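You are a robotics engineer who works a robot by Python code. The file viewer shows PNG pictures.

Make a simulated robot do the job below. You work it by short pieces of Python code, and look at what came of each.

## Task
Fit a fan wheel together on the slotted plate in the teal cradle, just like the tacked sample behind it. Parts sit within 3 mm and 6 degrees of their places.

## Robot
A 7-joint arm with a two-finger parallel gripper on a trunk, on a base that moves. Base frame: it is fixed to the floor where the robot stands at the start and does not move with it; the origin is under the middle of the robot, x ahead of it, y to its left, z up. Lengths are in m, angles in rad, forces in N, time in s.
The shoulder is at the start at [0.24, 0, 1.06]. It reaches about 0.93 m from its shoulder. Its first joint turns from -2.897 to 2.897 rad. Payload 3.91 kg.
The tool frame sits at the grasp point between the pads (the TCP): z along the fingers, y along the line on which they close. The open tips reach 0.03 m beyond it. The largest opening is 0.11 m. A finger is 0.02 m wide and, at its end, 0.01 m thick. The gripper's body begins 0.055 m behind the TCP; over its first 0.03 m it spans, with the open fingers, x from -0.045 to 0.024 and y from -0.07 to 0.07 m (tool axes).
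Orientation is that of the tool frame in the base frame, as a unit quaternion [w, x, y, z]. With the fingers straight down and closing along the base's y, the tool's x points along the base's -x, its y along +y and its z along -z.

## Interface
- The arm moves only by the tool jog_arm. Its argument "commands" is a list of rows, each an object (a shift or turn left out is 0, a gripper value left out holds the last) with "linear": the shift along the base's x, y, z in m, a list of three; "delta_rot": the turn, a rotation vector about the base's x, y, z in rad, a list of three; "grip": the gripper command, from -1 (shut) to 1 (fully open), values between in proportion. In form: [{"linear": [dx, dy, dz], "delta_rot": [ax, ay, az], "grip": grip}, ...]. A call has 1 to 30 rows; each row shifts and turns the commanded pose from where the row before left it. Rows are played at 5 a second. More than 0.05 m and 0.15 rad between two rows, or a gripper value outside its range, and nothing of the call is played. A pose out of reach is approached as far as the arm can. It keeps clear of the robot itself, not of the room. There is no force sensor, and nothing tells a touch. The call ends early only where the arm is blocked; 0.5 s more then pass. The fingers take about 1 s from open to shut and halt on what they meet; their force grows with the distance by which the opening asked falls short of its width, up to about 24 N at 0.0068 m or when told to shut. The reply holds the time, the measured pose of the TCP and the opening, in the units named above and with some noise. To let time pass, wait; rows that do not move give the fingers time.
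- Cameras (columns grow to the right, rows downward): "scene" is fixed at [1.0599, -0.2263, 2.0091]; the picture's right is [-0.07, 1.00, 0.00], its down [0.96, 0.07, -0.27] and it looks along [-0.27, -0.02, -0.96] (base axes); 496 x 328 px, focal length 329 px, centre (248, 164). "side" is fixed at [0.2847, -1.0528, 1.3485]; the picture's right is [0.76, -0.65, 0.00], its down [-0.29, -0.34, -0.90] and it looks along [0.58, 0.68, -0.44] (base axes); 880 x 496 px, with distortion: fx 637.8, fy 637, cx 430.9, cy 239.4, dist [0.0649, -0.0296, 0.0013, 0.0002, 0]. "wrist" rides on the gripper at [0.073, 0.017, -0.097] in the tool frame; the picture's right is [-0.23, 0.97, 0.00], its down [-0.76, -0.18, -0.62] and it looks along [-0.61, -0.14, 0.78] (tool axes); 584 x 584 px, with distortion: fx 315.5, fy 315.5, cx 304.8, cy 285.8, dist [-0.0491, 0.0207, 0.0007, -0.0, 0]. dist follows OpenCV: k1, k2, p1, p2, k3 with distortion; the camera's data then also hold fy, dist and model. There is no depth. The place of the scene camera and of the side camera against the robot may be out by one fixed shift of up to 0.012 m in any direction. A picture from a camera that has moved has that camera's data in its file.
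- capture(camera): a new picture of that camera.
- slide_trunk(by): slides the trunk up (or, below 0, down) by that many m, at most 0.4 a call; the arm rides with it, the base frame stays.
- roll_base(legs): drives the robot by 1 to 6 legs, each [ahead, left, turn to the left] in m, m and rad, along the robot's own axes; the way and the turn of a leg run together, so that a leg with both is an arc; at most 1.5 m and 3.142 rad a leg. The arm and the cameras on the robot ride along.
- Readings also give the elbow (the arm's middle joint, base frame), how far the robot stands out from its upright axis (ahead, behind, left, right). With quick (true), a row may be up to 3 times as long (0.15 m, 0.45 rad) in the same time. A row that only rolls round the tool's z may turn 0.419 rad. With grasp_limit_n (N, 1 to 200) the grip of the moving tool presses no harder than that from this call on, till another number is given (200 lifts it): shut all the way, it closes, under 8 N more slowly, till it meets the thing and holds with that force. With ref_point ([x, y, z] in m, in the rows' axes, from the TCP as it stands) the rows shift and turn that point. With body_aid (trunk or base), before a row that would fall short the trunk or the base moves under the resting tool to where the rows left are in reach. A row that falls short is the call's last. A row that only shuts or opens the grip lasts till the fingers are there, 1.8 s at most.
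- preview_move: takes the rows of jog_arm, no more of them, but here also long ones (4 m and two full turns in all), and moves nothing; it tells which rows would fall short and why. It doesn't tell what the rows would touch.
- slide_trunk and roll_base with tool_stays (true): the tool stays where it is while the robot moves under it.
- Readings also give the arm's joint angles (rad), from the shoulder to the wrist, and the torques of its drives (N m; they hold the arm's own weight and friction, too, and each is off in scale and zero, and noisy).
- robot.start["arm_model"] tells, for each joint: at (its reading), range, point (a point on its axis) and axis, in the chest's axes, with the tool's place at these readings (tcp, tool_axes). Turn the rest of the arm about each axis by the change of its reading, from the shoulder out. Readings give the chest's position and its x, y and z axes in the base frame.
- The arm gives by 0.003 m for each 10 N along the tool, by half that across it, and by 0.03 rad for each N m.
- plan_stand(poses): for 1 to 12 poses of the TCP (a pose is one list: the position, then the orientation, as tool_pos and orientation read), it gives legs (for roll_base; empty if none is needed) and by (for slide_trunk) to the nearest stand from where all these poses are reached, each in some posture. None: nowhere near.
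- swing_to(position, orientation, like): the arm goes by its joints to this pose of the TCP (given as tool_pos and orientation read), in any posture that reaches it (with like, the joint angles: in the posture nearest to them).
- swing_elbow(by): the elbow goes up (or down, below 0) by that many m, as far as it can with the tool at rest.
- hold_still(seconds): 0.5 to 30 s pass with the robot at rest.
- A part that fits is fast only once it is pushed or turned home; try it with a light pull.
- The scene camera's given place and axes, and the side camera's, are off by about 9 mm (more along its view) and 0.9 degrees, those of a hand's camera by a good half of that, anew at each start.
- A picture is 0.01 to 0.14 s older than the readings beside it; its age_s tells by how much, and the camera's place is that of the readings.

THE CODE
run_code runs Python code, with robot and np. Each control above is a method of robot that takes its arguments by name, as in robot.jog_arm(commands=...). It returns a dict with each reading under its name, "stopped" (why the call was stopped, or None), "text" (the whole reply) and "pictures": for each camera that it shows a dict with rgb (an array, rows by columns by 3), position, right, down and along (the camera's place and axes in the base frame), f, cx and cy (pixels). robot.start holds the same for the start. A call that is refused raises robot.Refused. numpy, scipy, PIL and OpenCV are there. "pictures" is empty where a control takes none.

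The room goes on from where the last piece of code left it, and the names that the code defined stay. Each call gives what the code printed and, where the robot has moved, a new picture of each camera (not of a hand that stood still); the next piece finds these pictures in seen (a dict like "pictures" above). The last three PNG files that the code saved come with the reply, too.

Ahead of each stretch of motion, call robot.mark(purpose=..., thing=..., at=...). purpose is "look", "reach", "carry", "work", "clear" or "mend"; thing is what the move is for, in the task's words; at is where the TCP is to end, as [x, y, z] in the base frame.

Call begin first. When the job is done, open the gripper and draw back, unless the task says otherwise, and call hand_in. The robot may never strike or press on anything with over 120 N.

Request:
begin()

```text
The code runs in /workdir/runs/start0.
time_s: 0.0
tool_pos: [0.4589, 0.1427, 1.1265]
orientation: [0.0, 0.0, 1.0, 0.003]
width: 0.11
joint angles: [0.702, 1.922, -0.831, 2.239, -0.81, 1.855, -1.349]
joint torques: [0.33, 9.8, 8.72, -4.47, -0.13, -0.05, -0.08]
elbow: [0.5084, -0.1955, 1.2087]
trunk travel left (down, up): [-0.575, 0.107]
robot x, y, heading: [0.0002, -0.0008, -0.002]
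stands out: [0.582, 0.34, 0.34, 0.34]
chest position: [0.1407, 0.0012, 1.0589]
chest axes: [[1.0, 0.0, 0.0], [0.0, 1.0, 0.0], [0.0, 0.0, 1.0]]
at 0 s; pictures: scene, wrist, side
```

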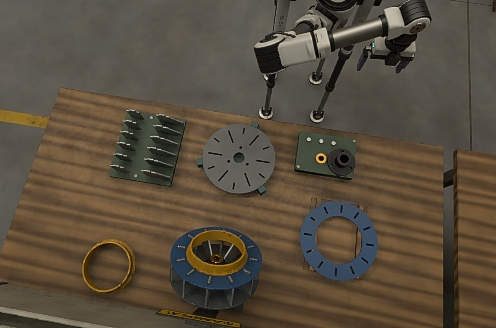

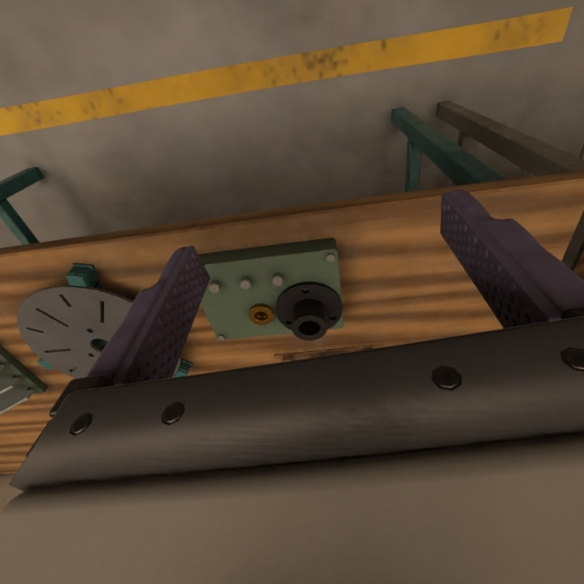

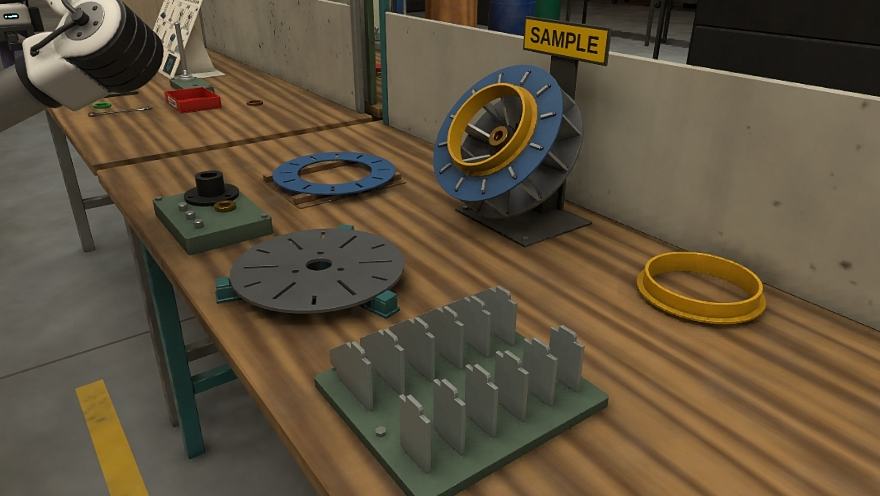

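```python
import numpy as np, cv2, os
from PIL import Image
print(os.getcwd())
st=robot.start
print(st.keys())
for k,v in st.items():
    if k not in('pictures',): print(k, v)
for n,p in st['pictures'].items():
    print(n,{k:(v if k!='rgb' else v.shape) for k,v in p.items()})
def crop(p,box,s,name):
    im=p['rgb'] if isinstance(p,dict) else p
    x0,y0,x1,y1=box
    c=cv2.resize(im[y0:y1,x0:x1],None,fx=s,fy=s,interpolation=cv2.INTER_CUBIC)
    Image.fromarray(c).save(name)
P0=st['pictures']
crop(P0['scene'],(60,90,400,328),4,'a.png')
crop(P0['side'],(410,10,620,250),5,'b.png')
crop(P0['side'],(140,140,430,330),5,'c.png')
```

```text
/workdir/runs/start0
dict_keys(['stopped', 'text', 'time_s', 'tool_pos', 'orientation', 'width', 'joint angles', 'joint torques', 'elbow', 'trunk travel left (down, up)', 'robot x, y, heading', 'stands out', 'chest position', 'chest axes', 'pictures', 'arm_model'])
stopped None
text time_s: 0.0
tool_pos: [0.4589, 0.1427, 1.1265]
orientation: [0.0, 0.0, 1.0, 0.003]
width: 0.11
joint angles: [0.702, 1.922, -0.831, 2.239, -0.81, 1.855, -1.349]
joint torques: [0.33, 9.8, 8.72, -4.47, -0.13, -0.05, -0.08]
elbow: [0.5084, -0.1955, 1.2087]
trunk travel left (down, up): [-0.575, 0.107]
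robot x, y, heading: [0.0002, -0.0008, -0.002]
stands out: [0.582, 0.34, 0.34, 0.34]
chest position: [0.1407, 0.0012, 1.0589]
chest axes: [[1.0, 0.0, 0.0], [0.0, 1.0, 0.0], [0.0, 0.0, 1.0]]
time_s 0.0
tool_pos [0.4589, 0.1427, 1.1265]
orientation [0.0, 0.0, 1.0, 0.003]
width 0.11
joint angles [0.702, 1.922, -0.831, 2.239, -0.81, 1.855, -1.349]
joint torques [0.33, 9.8, 8.72, -4.47, -0.13, -0.05, -0.08]
elbow [0.5084, -0.1955, 1.2087]
trunk travel left (down, up) [-0.575, 0.107]
robot x, y, heading [0.0002, -0.0008, -0.002]
stands out [0.582, 0.34, 0.34, 0.34]
chest position [0.1407, 0.0012, 1.0589]
chest axes [[1.0, 0.0, 0.0], [0.0, 1.0, 0.0], [0.0, 0.0, 1.0]]
arm_model {'at': [0.70197, 1.92143, -0.83147, 2.23978, -0.81001, 1.85528, -1.34966], 'range': [[-2.86234, 2.86234], [-1.15192, 2.16421], [-2.56563, 2.56563], [0.03491, 2.56563], [-2.86234, 2.86234], [-2.00713, 2.00713], [-3.00197, 3.00197]], 'point': [[0.1, 0.0, 0.1], [0.1, 0.0, 0.0], [0.1774, -0.0655, 0.0371], [0.3688, -0.1931, 0.146], [0.3711, -0.0865, 0.202], [0.3199, 0.1426, 0.2714], [0.3199, 0.1429, 0.2014]], 'axis': [[0.0, 0.0, -1.0], [-0.6457, -0.7636, 0.0], [0.7171, -0.6064, 0.3436], [-0.6289, -0.3506, 0.6939], [-0.2091, 0.9359, 0.2834], [-0.976, -0.2177, -0.001], [0.0004, 0.003, -1.0]], 'slides': [False, False, False, False, False, False, False], 'tcp': [0.32, 0.1433, 0.0664], 'tool_axes': [[-1.0, 0.0016, -0.0003], [0.0016, 1.0, 0.003], [0.0004, 0.003, -1.0]]}
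scene {'position': array([ 1.0599, -0.2263,  2.0091]), 'right': array([-0.0715,  0.9974,  0.    ]), 'down': array([ 0.9596,  0.0688, -0.2728]), 'along': array([-0.2721, -0.0195, -0.9621]), 'f': 328.8, 'cx': 248.0, 'cy': 164.0, 'age_s': 0.128, 'rgb': (328, 496, 3)}
wrist {'position': array([0.3873, 0.1592, 1.2234]), 'right': array([0.2291, 0.9734, 0.0024]), 'down': array([ 0.761 , -0.1807,  0.623 ]), 'along': array([ 0.6069, -0.141 , -0.7822]), 'f': 315.5, 'cx': 304.8, 'cy': 285.8, 'fy': 315.5, 'dist': array([-0.0491,  0.0207,  0.0007, -0.    ,  0.    ]), 'model': 'radial', 'age_s': 0.12, 'rgb': (584, 584, 3)}
side {'position': array([ 0.2847, -1.0528,  1.3485]), 'right': array([ 0.7599, -0.65  ,  0.    ]), 'down': array([-0.288 , -0.3366, -0.8965]), 'along': array([ 0.5828,  0.6813, -0.443 ]), 'f': 637.8, 'cx': 430.9, 'cy': 239.4, 'fy': 637.0, 'dist': array([ 0.0649, -0.0296,  0.0013,  0.0002,  0.    ]), 'model': 'radial', 'age_s': 0.115, 'rgb': (496, 880, 3)}
at 0 s; pictures: a.png, b.png, c.png
```

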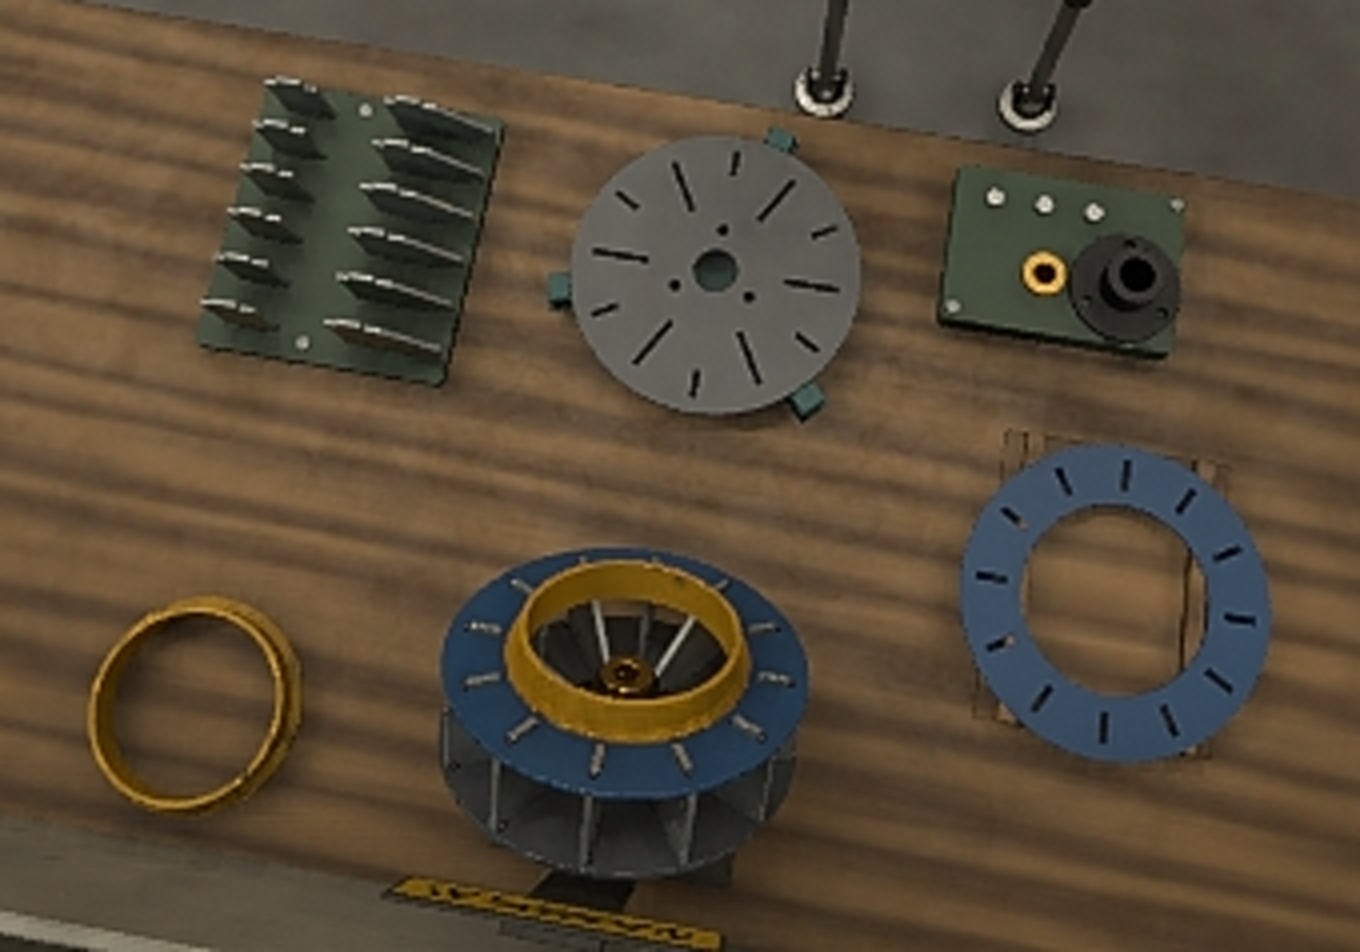

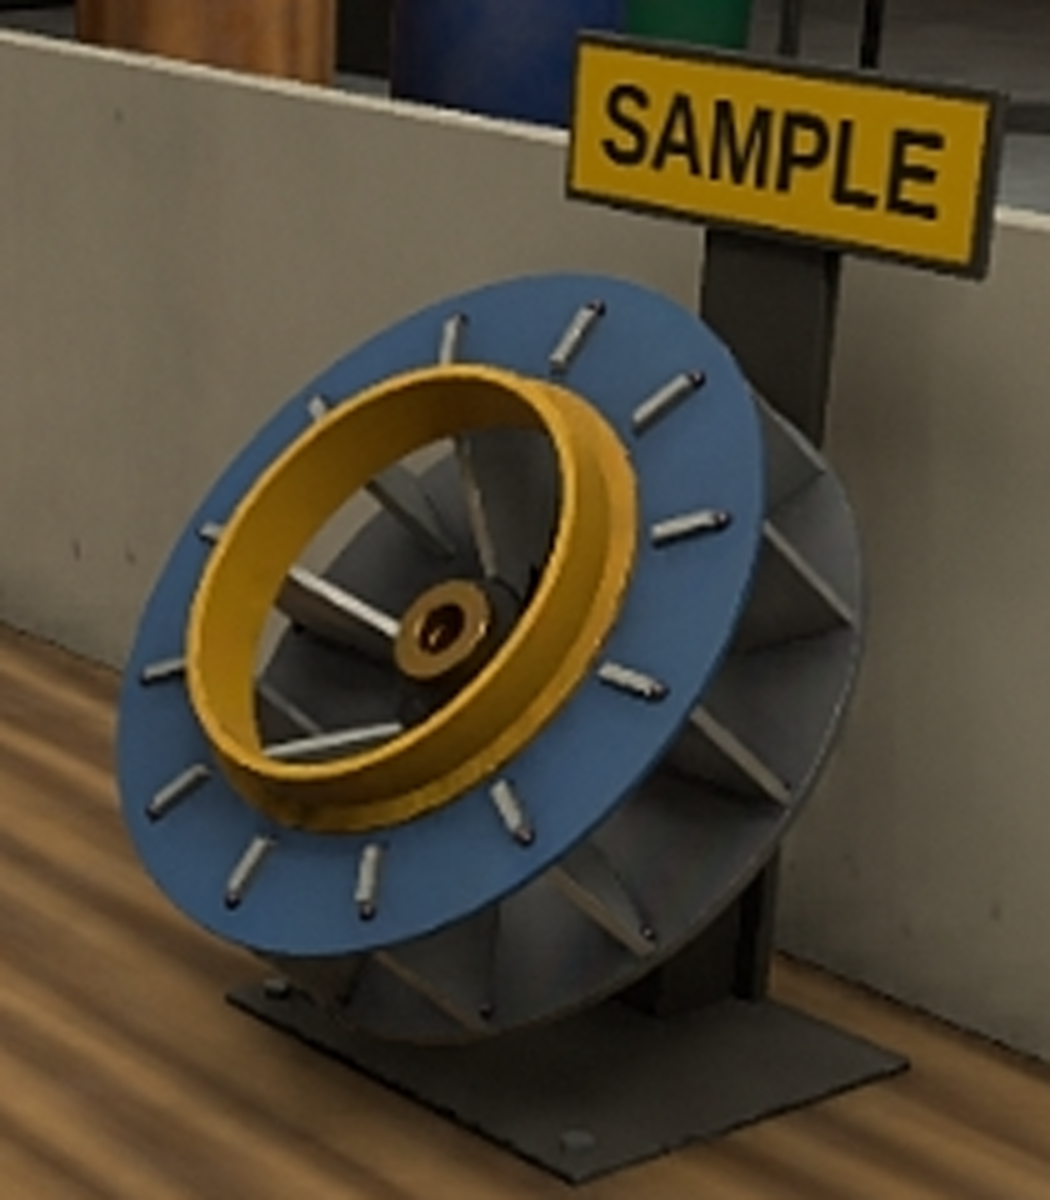

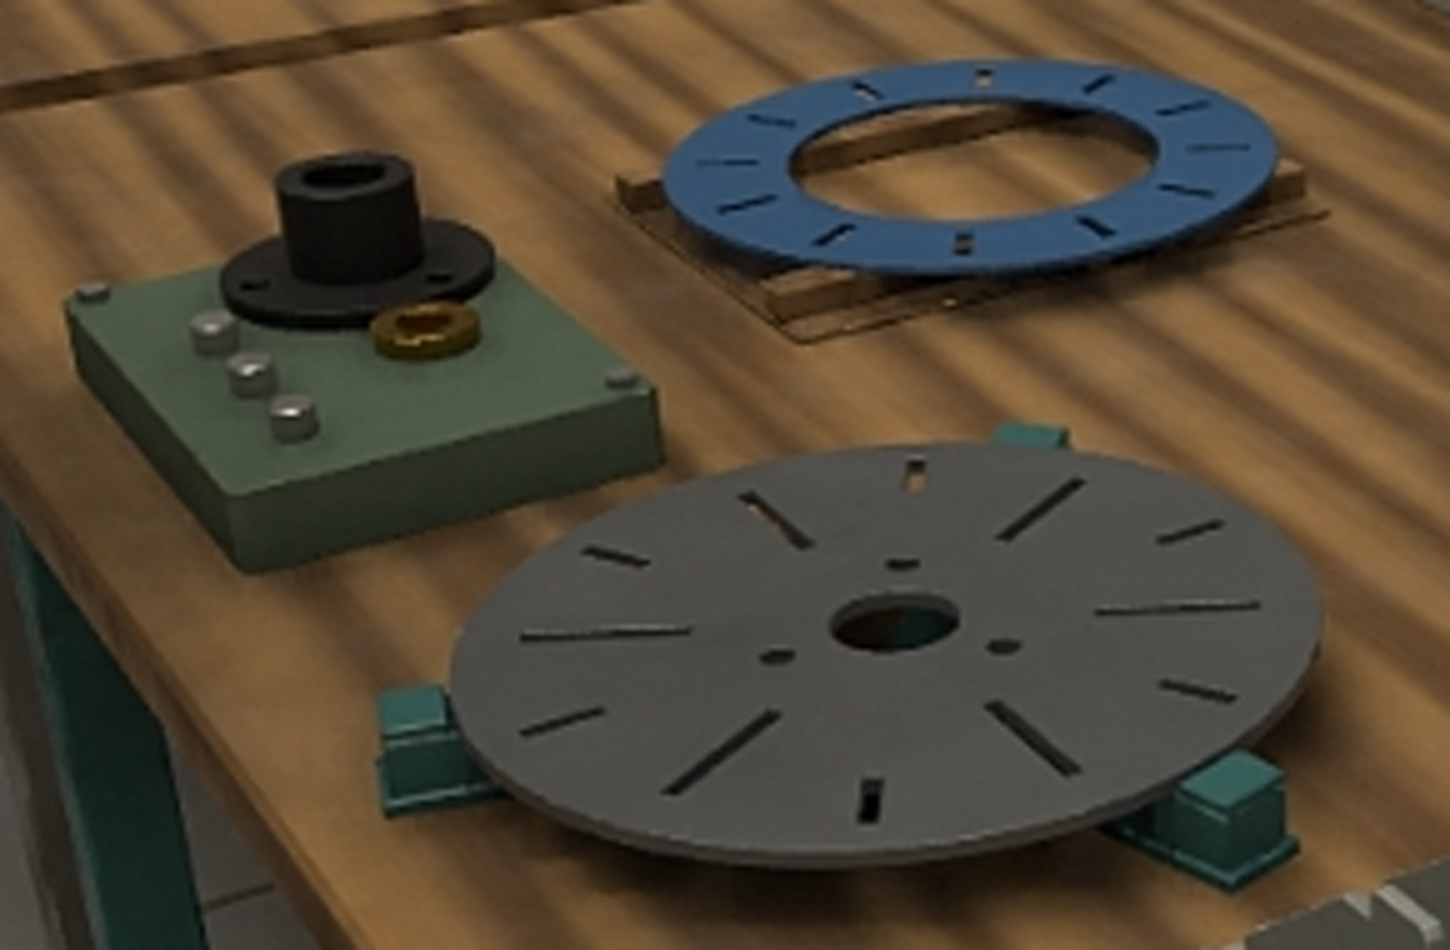

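```python
crop(P0['side'],(305,275,625,496),5,'a.png')
crop(P0['scene'],(160,215,275,320),10,'b.png')
crop(P0['wrist'],(0,200,400,420),4,'c.png')
```

```text
at 0 s; pictures: a.png, b.png, c.png
```

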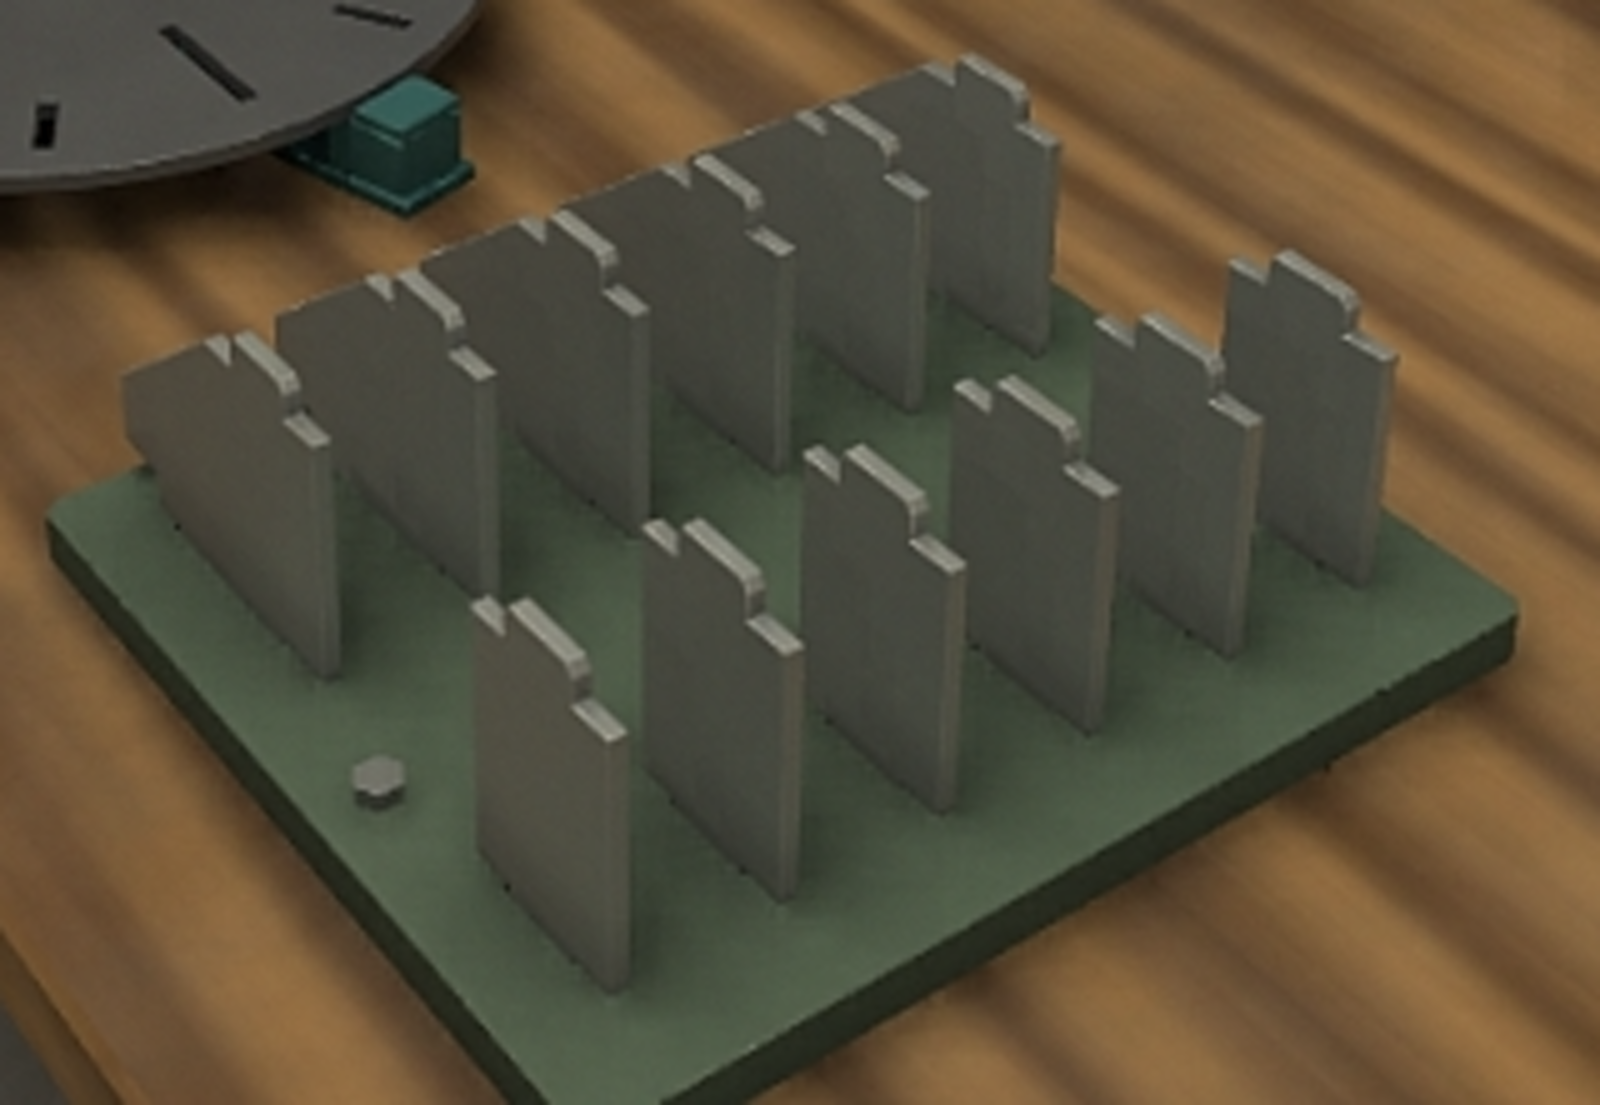

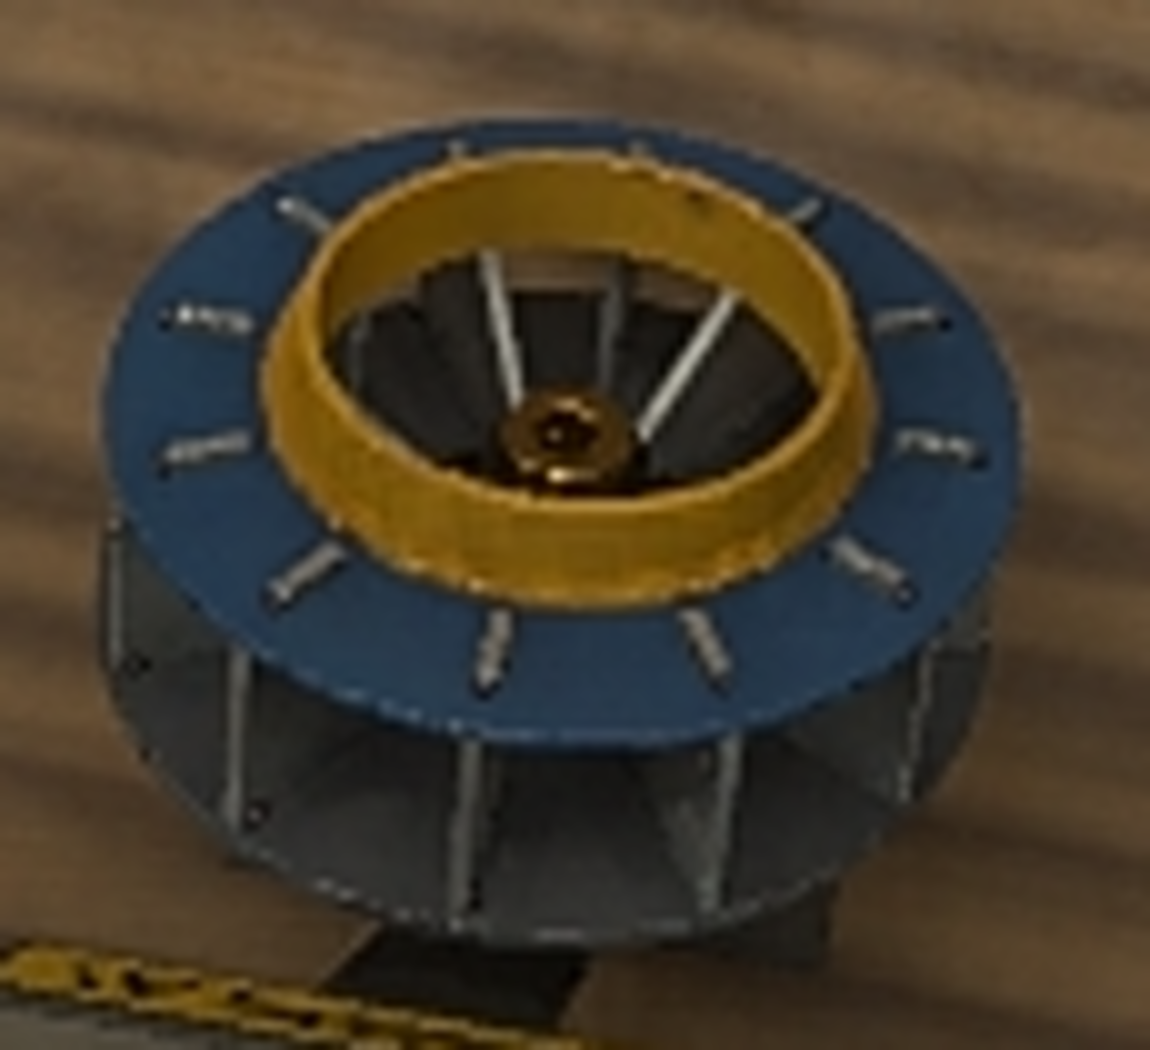

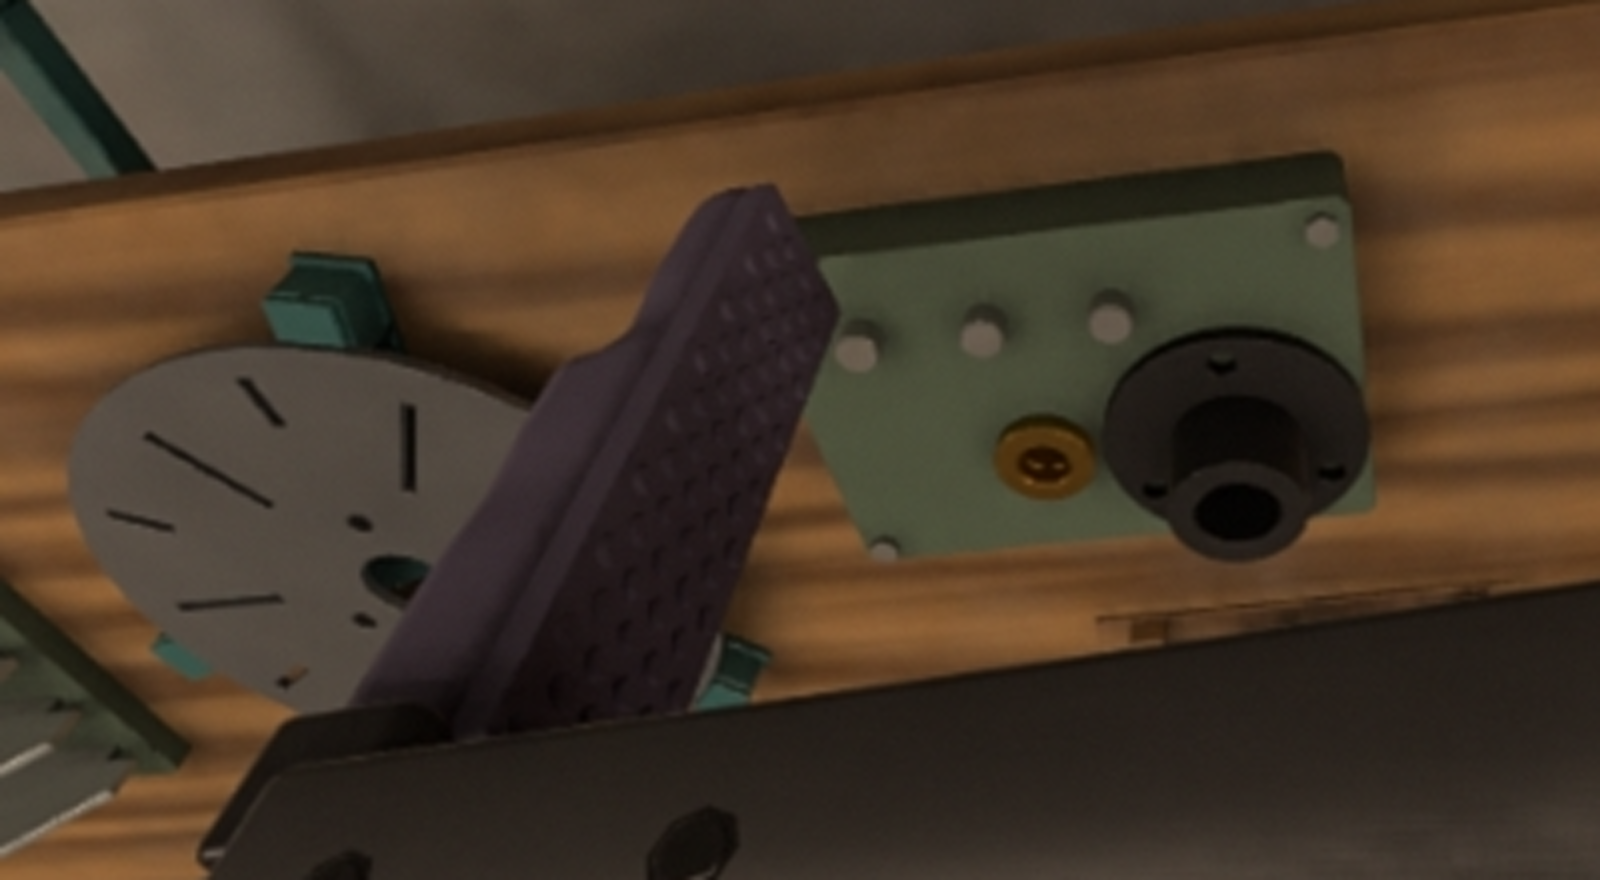

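```python
from scipy.spatial.transform import Rotation as Rot
from scipy.optimize import least_squares
import time, pickle
def avgcap(cam,n=8):
    ims=[];last=None;tp=[];qs=[]
    for i in range(n):
        r=robot.capture(camera=cam); p=r['pictures'][cam]; ims.append(p['rgb'].astype(np.float32)); last=(r,p)
        if 'tool_pos' in r: tp.append(r['tool_pos']); qs.append(r['orientation'])
    p=dict(last[1]); p['rgb']=np.clip(np.mean(ims,0)+.5,0,255).astype(np.uint8); p['f32']=np.mean(ims,0)
    p['tp']=np.array(tp); p['qs']=np.array(qs); p['std']=np.std(ims,0).mean()
    return p,last[0]
t=time.time()
A0={}
for c in ['scene','side','wrist']:
    A0[c],r=avgcap(c,10)
    print(c,A0[c]['std'],A0[c]['position'],time.time()-t)
print(r['text'])
print(A0['wrist']['tp'],A0['wrist']['qs'])
crop(A0['scene'],(190,110,370,205),8,'a.png')
crop(A0['side'],(430,60,590,225),7,'b.png')
crop(A0['side'],(145,160,280,260),10,'c.png')
```

```text
scene 0.7126639 [ 1.0599 -0.2263  2.0091] 4.498276710510254
side 0.7356483 [ 0.2847 -1.0528  1.3485] 13.079998970031738
wrist 4.570267 [0.3873 0.1592 1.2234] 20.208197593688965
taken
[] []
at 0 s; pictures: a.png, b.png, c.png
```

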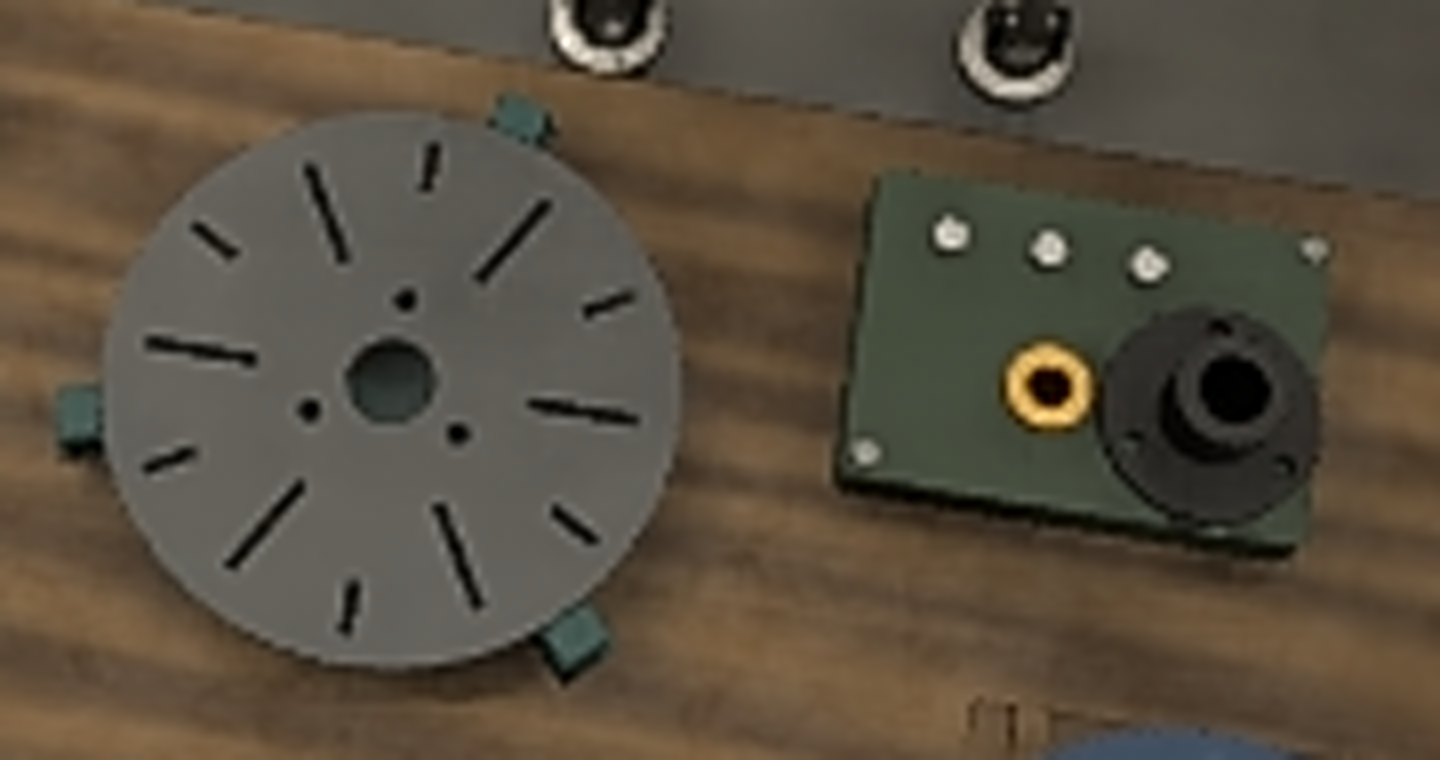

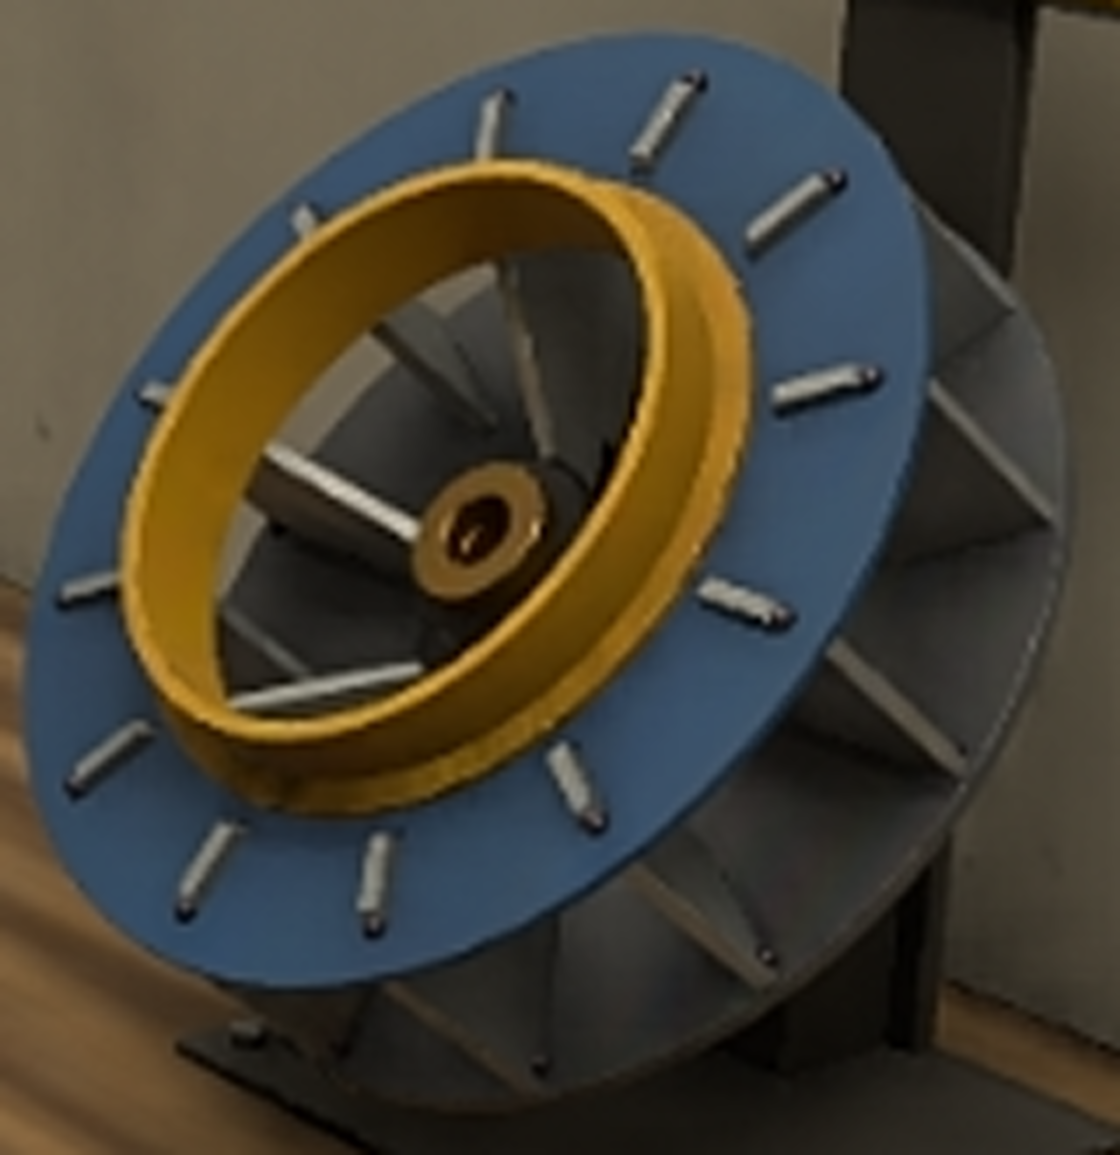

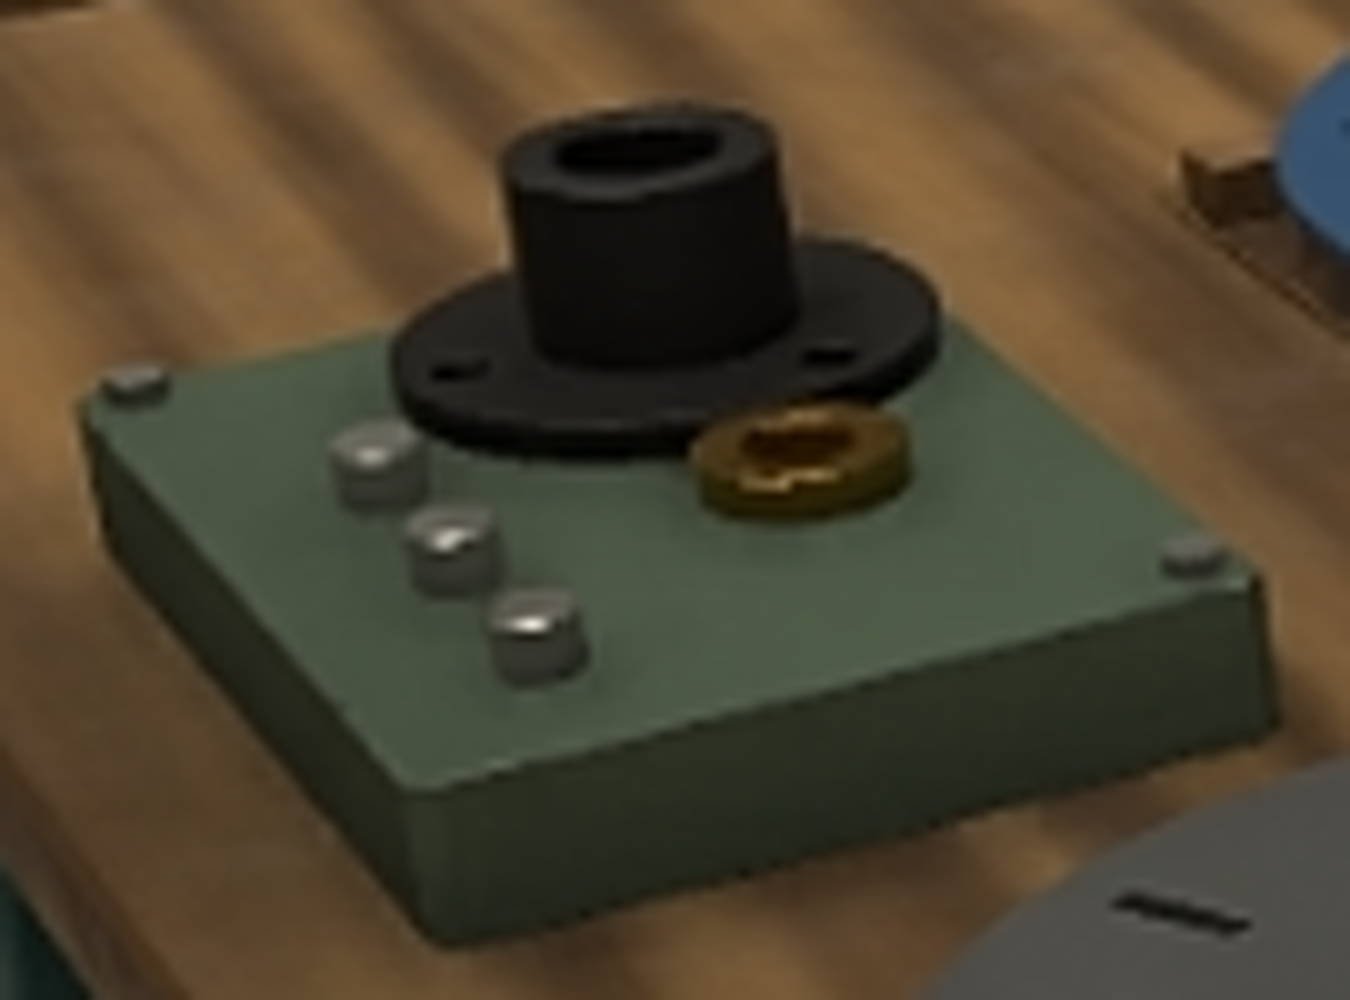

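```python
class Cam:
    def __init__(s,p,pos=None,R=None):
        s.pos=np.array(p['position'],float) if pos is None else np.array(pos,float)
        if R is None:
            M=np.stack([p['right'],p['down'],p['along']],1); U,_,Vt=np.linalg.svd(M); R=U@Vt
        s.R=R; s.fx=p['f']; s.fy=p.get('fy',p['f']); s.cx=p['cx']; s.cy=p['cy']
        s.d=np.array(p.get('dist',np.zeros(5)),float); s.p=p
    def dist(s,x,y):
        k1,k2,p1,p2,k3=s.d; r2=x*x+y*y; f=1+k1*r2+k2*r2*r2+k3*r2**3
        return x*f+2*p1*x*y+p2*(r2+2*x*x), y*f+p1*(r2+2*y*y)+2*p2*x*y
    def proj(s,X):
        X=np.asarray(X,float); c=(X-s.pos)@s.R
        x,y=s.dist(c[...,0]/c[...,2],c[...,1]/c[...,2])
        return np.stack([s.fx*x+s.cx,s.fy*y+s.cy],-1)
    def ray(s,uv):
        uv=np.asarray(uv,float); xd=(uv[...,0]-s.cx)/s.fx; yd=(uv[...,1]-s.cy)/s.fy
        x,y=xd.copy(),yd.copy()
        for i in range(20):
            a,b=s.dist(x,y); x=x+(xd-a); y=y+(yd-b)
        d=np.stack([x,y,np.ones_like(x)],-1)@s.R.T
        return d/np.linalg.norm(d,axis=-1,keepdims=True)
    def onz(s,uv,z):
        d=s.ray(uv); t=(z-s.pos[2])/d[...,2]
        return s.pos+d*t[...,None]
def tri(obs):
    A=np.zeros((3,3));b=np.zeros(3)
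    for c,uv in obs:
        d=c.ray(uv); M=np.eye(3)-np.outer(d,d); A+=M; b+=M@c.pos
    X=np.linalg.solve(A,b)
    return X,[np.round(c.proj(X)-uv,1) for c,uv in obs]
def un(box,s,X,Y): return np.array([box[0]+(X+.5)/s-.5, box[1]+(Y+.5)/s-.5])
cs,cd,cw=Cam(P0['scene']),Cam(P0['side']),Cam(P0['wrist'])
S=lambda X,Y:un((190,110),8,X,Y); D=lambda X,Y:un((140,140),5,X,Y); W=lambda X,Y:un((0,200),4,X,Y); D2=lambda X,Y:un((145,160),10,X,Y)
np.set_printoptions(precision=4,suppress=True,linewidth=150)
F={'platec':[(cs,S(391,380)),(cd,D(895,621))],
'h1':[(cs,S(405,299)),(cd,D(777,656)),(cw,W(359,522))],
'h2':[(cs,S(310,409)),(cd,D(1003,646)),(cw,W(364,620))],
'h3':[(cs,S(458,433)),(cd,D(902,564))],
'pin1':[(cs,S(951,233)),(cd,D2(535,610)),(cw,W(856,352))],
'pin2':[(cs,S(1049,248)),(cd,D2(452,526)),(cw,W(982,338))],
'pin3':[(cs,S(1149,264)),(cd,D2(377,443)),(cw,W(1110,322))],
'bush':[(cs,S(1049,386)),(cd,D2(800,445)),(cw,W(1045,462))],
'hubtop':[(cs,S(1234,389)),(cd,D2(638,150)),(cw,W(1238,511))],
'bolt1':[(cs,S(1315,248)),(cd,D2(135,378)),(cw,W(1322,231))],
'bolt2':[(cs,S(865,451)),(cd,D2(1195,550)),(cw,W(884,551))]}
for k,o in F.items():
    print(k,*tri(o), '| sc+side',tri(o[:2])[0])
crop(A0['wrist'],(180,220,380,360),7,'a.png')
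```

```text
platec [ 0.7161 -0.2847  0.8795] [array([ 0.2, -0.2]), array([0.7, 0.1])] | sc+side [ 0.7161 -0.2847  0.8795]
h1 [ 0.6759 -0.2777  0.8719] [array([1.3, 0.1]), array([-0.7,  4.2]), array([-2.2,  3.9])] | sc+side [ 0.6773 -0.2813  0.8798]
h2 [ 0.7313 -0.3167  0.8719] [array([1.2, 0.2]), array([-0.6,  4. ]), array([-2. ,  3.6])] | sc+side [ 0.7323 -0.3198  0.8796]
h3 [ 0.7384 -0.2528  0.8791] [array([ 0.2, -0.3]), array([0.8, 0.1])] | sc+side [ 0.7384 -0.2528  0.8791]
pin1 [ 0.6303 -0.0316  0.8841] [array([1.4, 0. ]), array([-1. ,  3.3]), array([-2.3,  3.9])] | sc+side [ 0.6322 -0.0373  0.8914]
pin2 [0.6342 0.0133 0.8839] [array([1.5, 0. ]), array([-0.8,  3.1]), array([-2.6,  3.7])] | sc+side [0.6359 0.007  0.891 ]
pin3 [0.6384 0.0586 0.8838] [array([ 1.5, -0.1]), array([-1. ,  3.1]), array([-2.4,  4. ])] | sc+side [0.6404 0.052  0.891 ]
bush [0.6988 0.0147 0.8808] [array([1.6, 0. ]), array([-0.7,  3.1]), array([-2.3,  3.5])] | sc+side [0.7    0.0085 0.8882]
hubtop [0.7054 0.0876 0.916 ] [array([ 1.6, -0. ]), array([-0.6,  2.9]), array([-2.5,  3.6])] | sc+side [0.7067 0.0809 0.923 ]
bolt1 [0.6222 0.1358 0.8773] [array([ 1.5, -0.2]), array([-0.9,  2.6]), array([-2.5,  3.7])] | sc+side [0.6243 0.1292 0.8835]
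bolt2 [ 0.7347 -0.0668  0.8772] [array([1.4, 0.2]), array([-0.7,  3.1]), array([-2.2,  3.2])] | sc+side [ 0.7354 -0.0721  0.8846]
at 0 s; pictures: a.png
```

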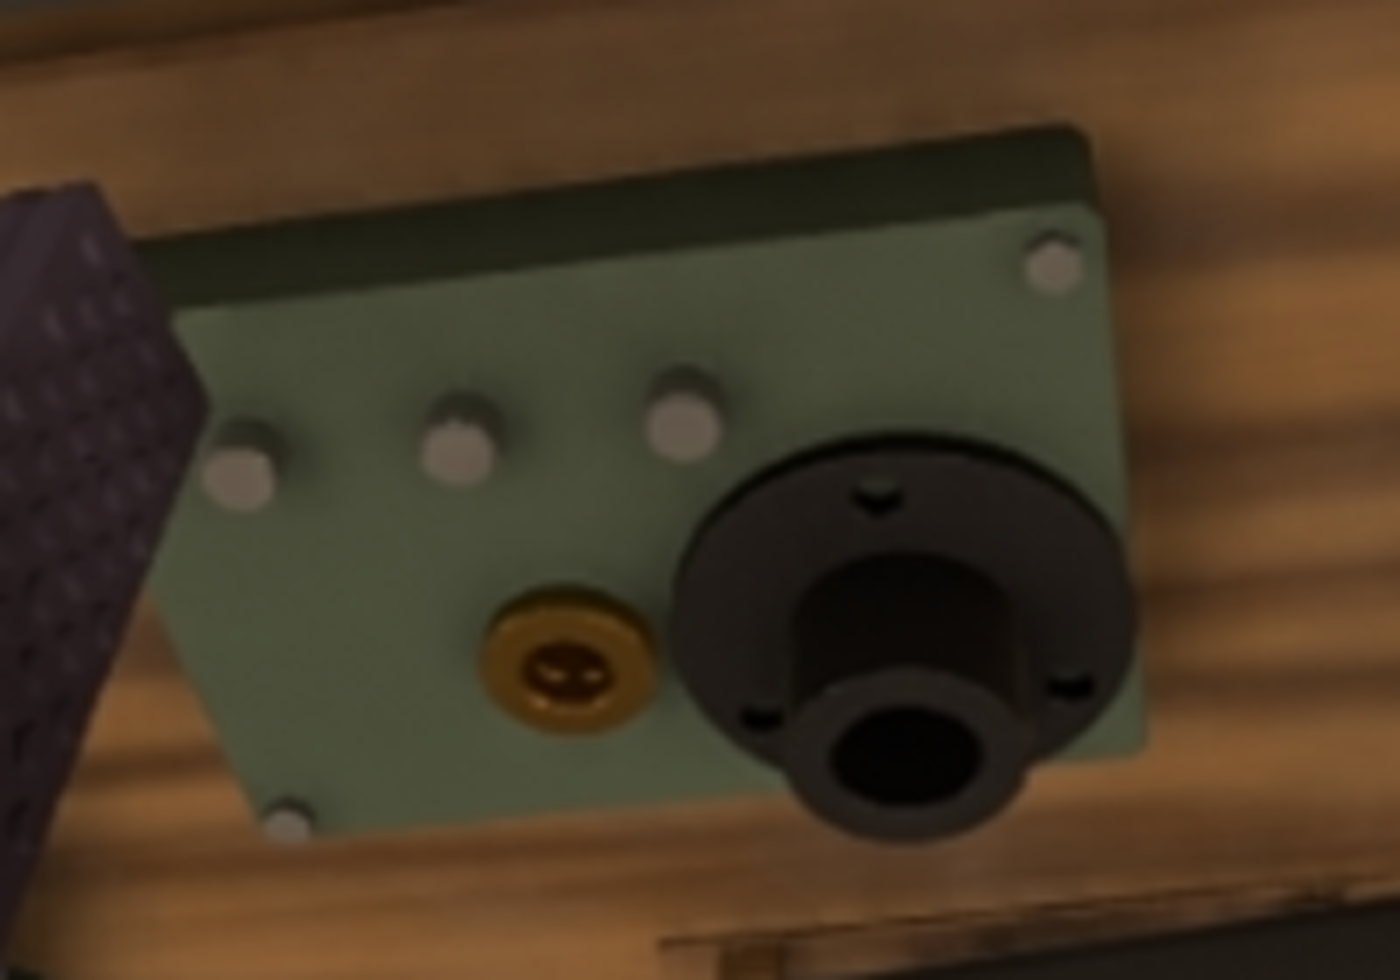

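```python
Sa=lambda X,Y:un((60,90),4,X,Y); Dr=lambda X,Y:un((305,275),5,X,Y)
F2={'rackbolt':[(cs,Sa(365,109)),(cd,Dr(379,776))],
's1':[(cs,Sa(286,83)),(cd,Dr(547,632))],
's6':[(cs,Sa(222,305)),(cd,Dr(1315,273))],
'l1':[(cs,Sa(405,102)),(cd,Dr(266,357))],
'l6':[(cs,Sa(345,325)),(cd,Dr(995,77))],
'bluec':[(cs,Sa(1116,600)),(cd,D(975,160))],
'yellowtop':[(cs,Sa(186,711)),(cd,np.array([702,275.]))],
'samplebush':[(cs,Sa(626,675)),(cd,un((430,60),7,480,530))],
'traycornerbot':[(cs,S(838,490)),(cd,D2(1275,735))],
}
for k,o in F2.items(): print(k,*tri(o))
zt=0.845
for uv in [(61,88),(444,147),(443,300),(0,275)]: print(uv,cs.onz(np.array(uv,float),zt))
for n,(X,Y) in dict(pl=(572,275),pr=(861,275)).items(): print(n,cs.onz(Sa(X,Y),0.8795))
for n,(X,Y) in dict(bl=(961,595),br=(1271,612),bil=(1021,597),bir=(1209,605)).items(): print(n,cs.onz(Sa(X,Y),0.865))
for n,(X,Y) in dict(yl=(88,711),yr=(286,711)).items(): print(n,cs.onz(Sa(X,Y),0.875))
crop(A0['side'],(625,235,780,335),9,'a.png')
crop(A0['side'],(255,140,415,215),9,'b.png')
crop(A0['scene'],(70,95,200,305),6,'c.png')
```

```text
rackbolt [ 0.5802 -0.6261  0.8699] [array([ 0., -0.]), array([0.2, 0. ])]
s1 [ 0.5875 -0.6759  0.9363] [array([ 0.3, -0.3]), array([1.4, 0.1])]
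s6 [ 0.7949 -0.6952  0.9373] [array([ 0.3, -0.1]), array([ 0.8, -0. ])]
l1 [ 0.5976 -0.5676  0.9362] [array([ 0.4, -0.4]), array([1.7, 0.1])]
l6 [ 0.8041 -0.5885  0.9365] [array([ 0.4, -0.3]), array([ 1.3, -0. ])]
bluec [0.9789 0.0777 0.8653] [array([ 0.4, -0.5]), array([0.9, 0.2])]
yellowtop [ 1.1241 -0.6853  0.8831] [array([ 0.4, -0.2]), array([ 1. , -0.2])]
samplebush [ 1.0687 -0.3169  1.0212] [array([ 0.4, -0.3]), array([ 0.8, -0. ])]
traycornerbot [ 0.7437 -0.0785  0.8477] [array([ 0.3, -0.4]), array([0.9, 0.2])]
(61, 88) [ 0.473  -1.0067  0.845 ]
(444, 147) [0.6125 0.4755 0.845 ]
(443, 300) [1.1492 0.424  0.845 ]
(0, 275) [ 1.1767 -1.053   0.845 ]
pl [ 0.7311 -0.4131  0.8795]
pr [ 0.7126 -0.1545  0.8795]
bl [ 0.9858 -0.0548  0.865 ]
br [0.9811 0.2074 0.865 ]
bil [ 0.9838 -0.004   0.865 ]
bir [0.979  0.1552 0.865 ]
yl [ 1.1311 -0.7703  0.875 ]
yr [ 1.1195 -0.6077  0.875 ]
at 0 s; pictures: a.png, b.png, c.png
```

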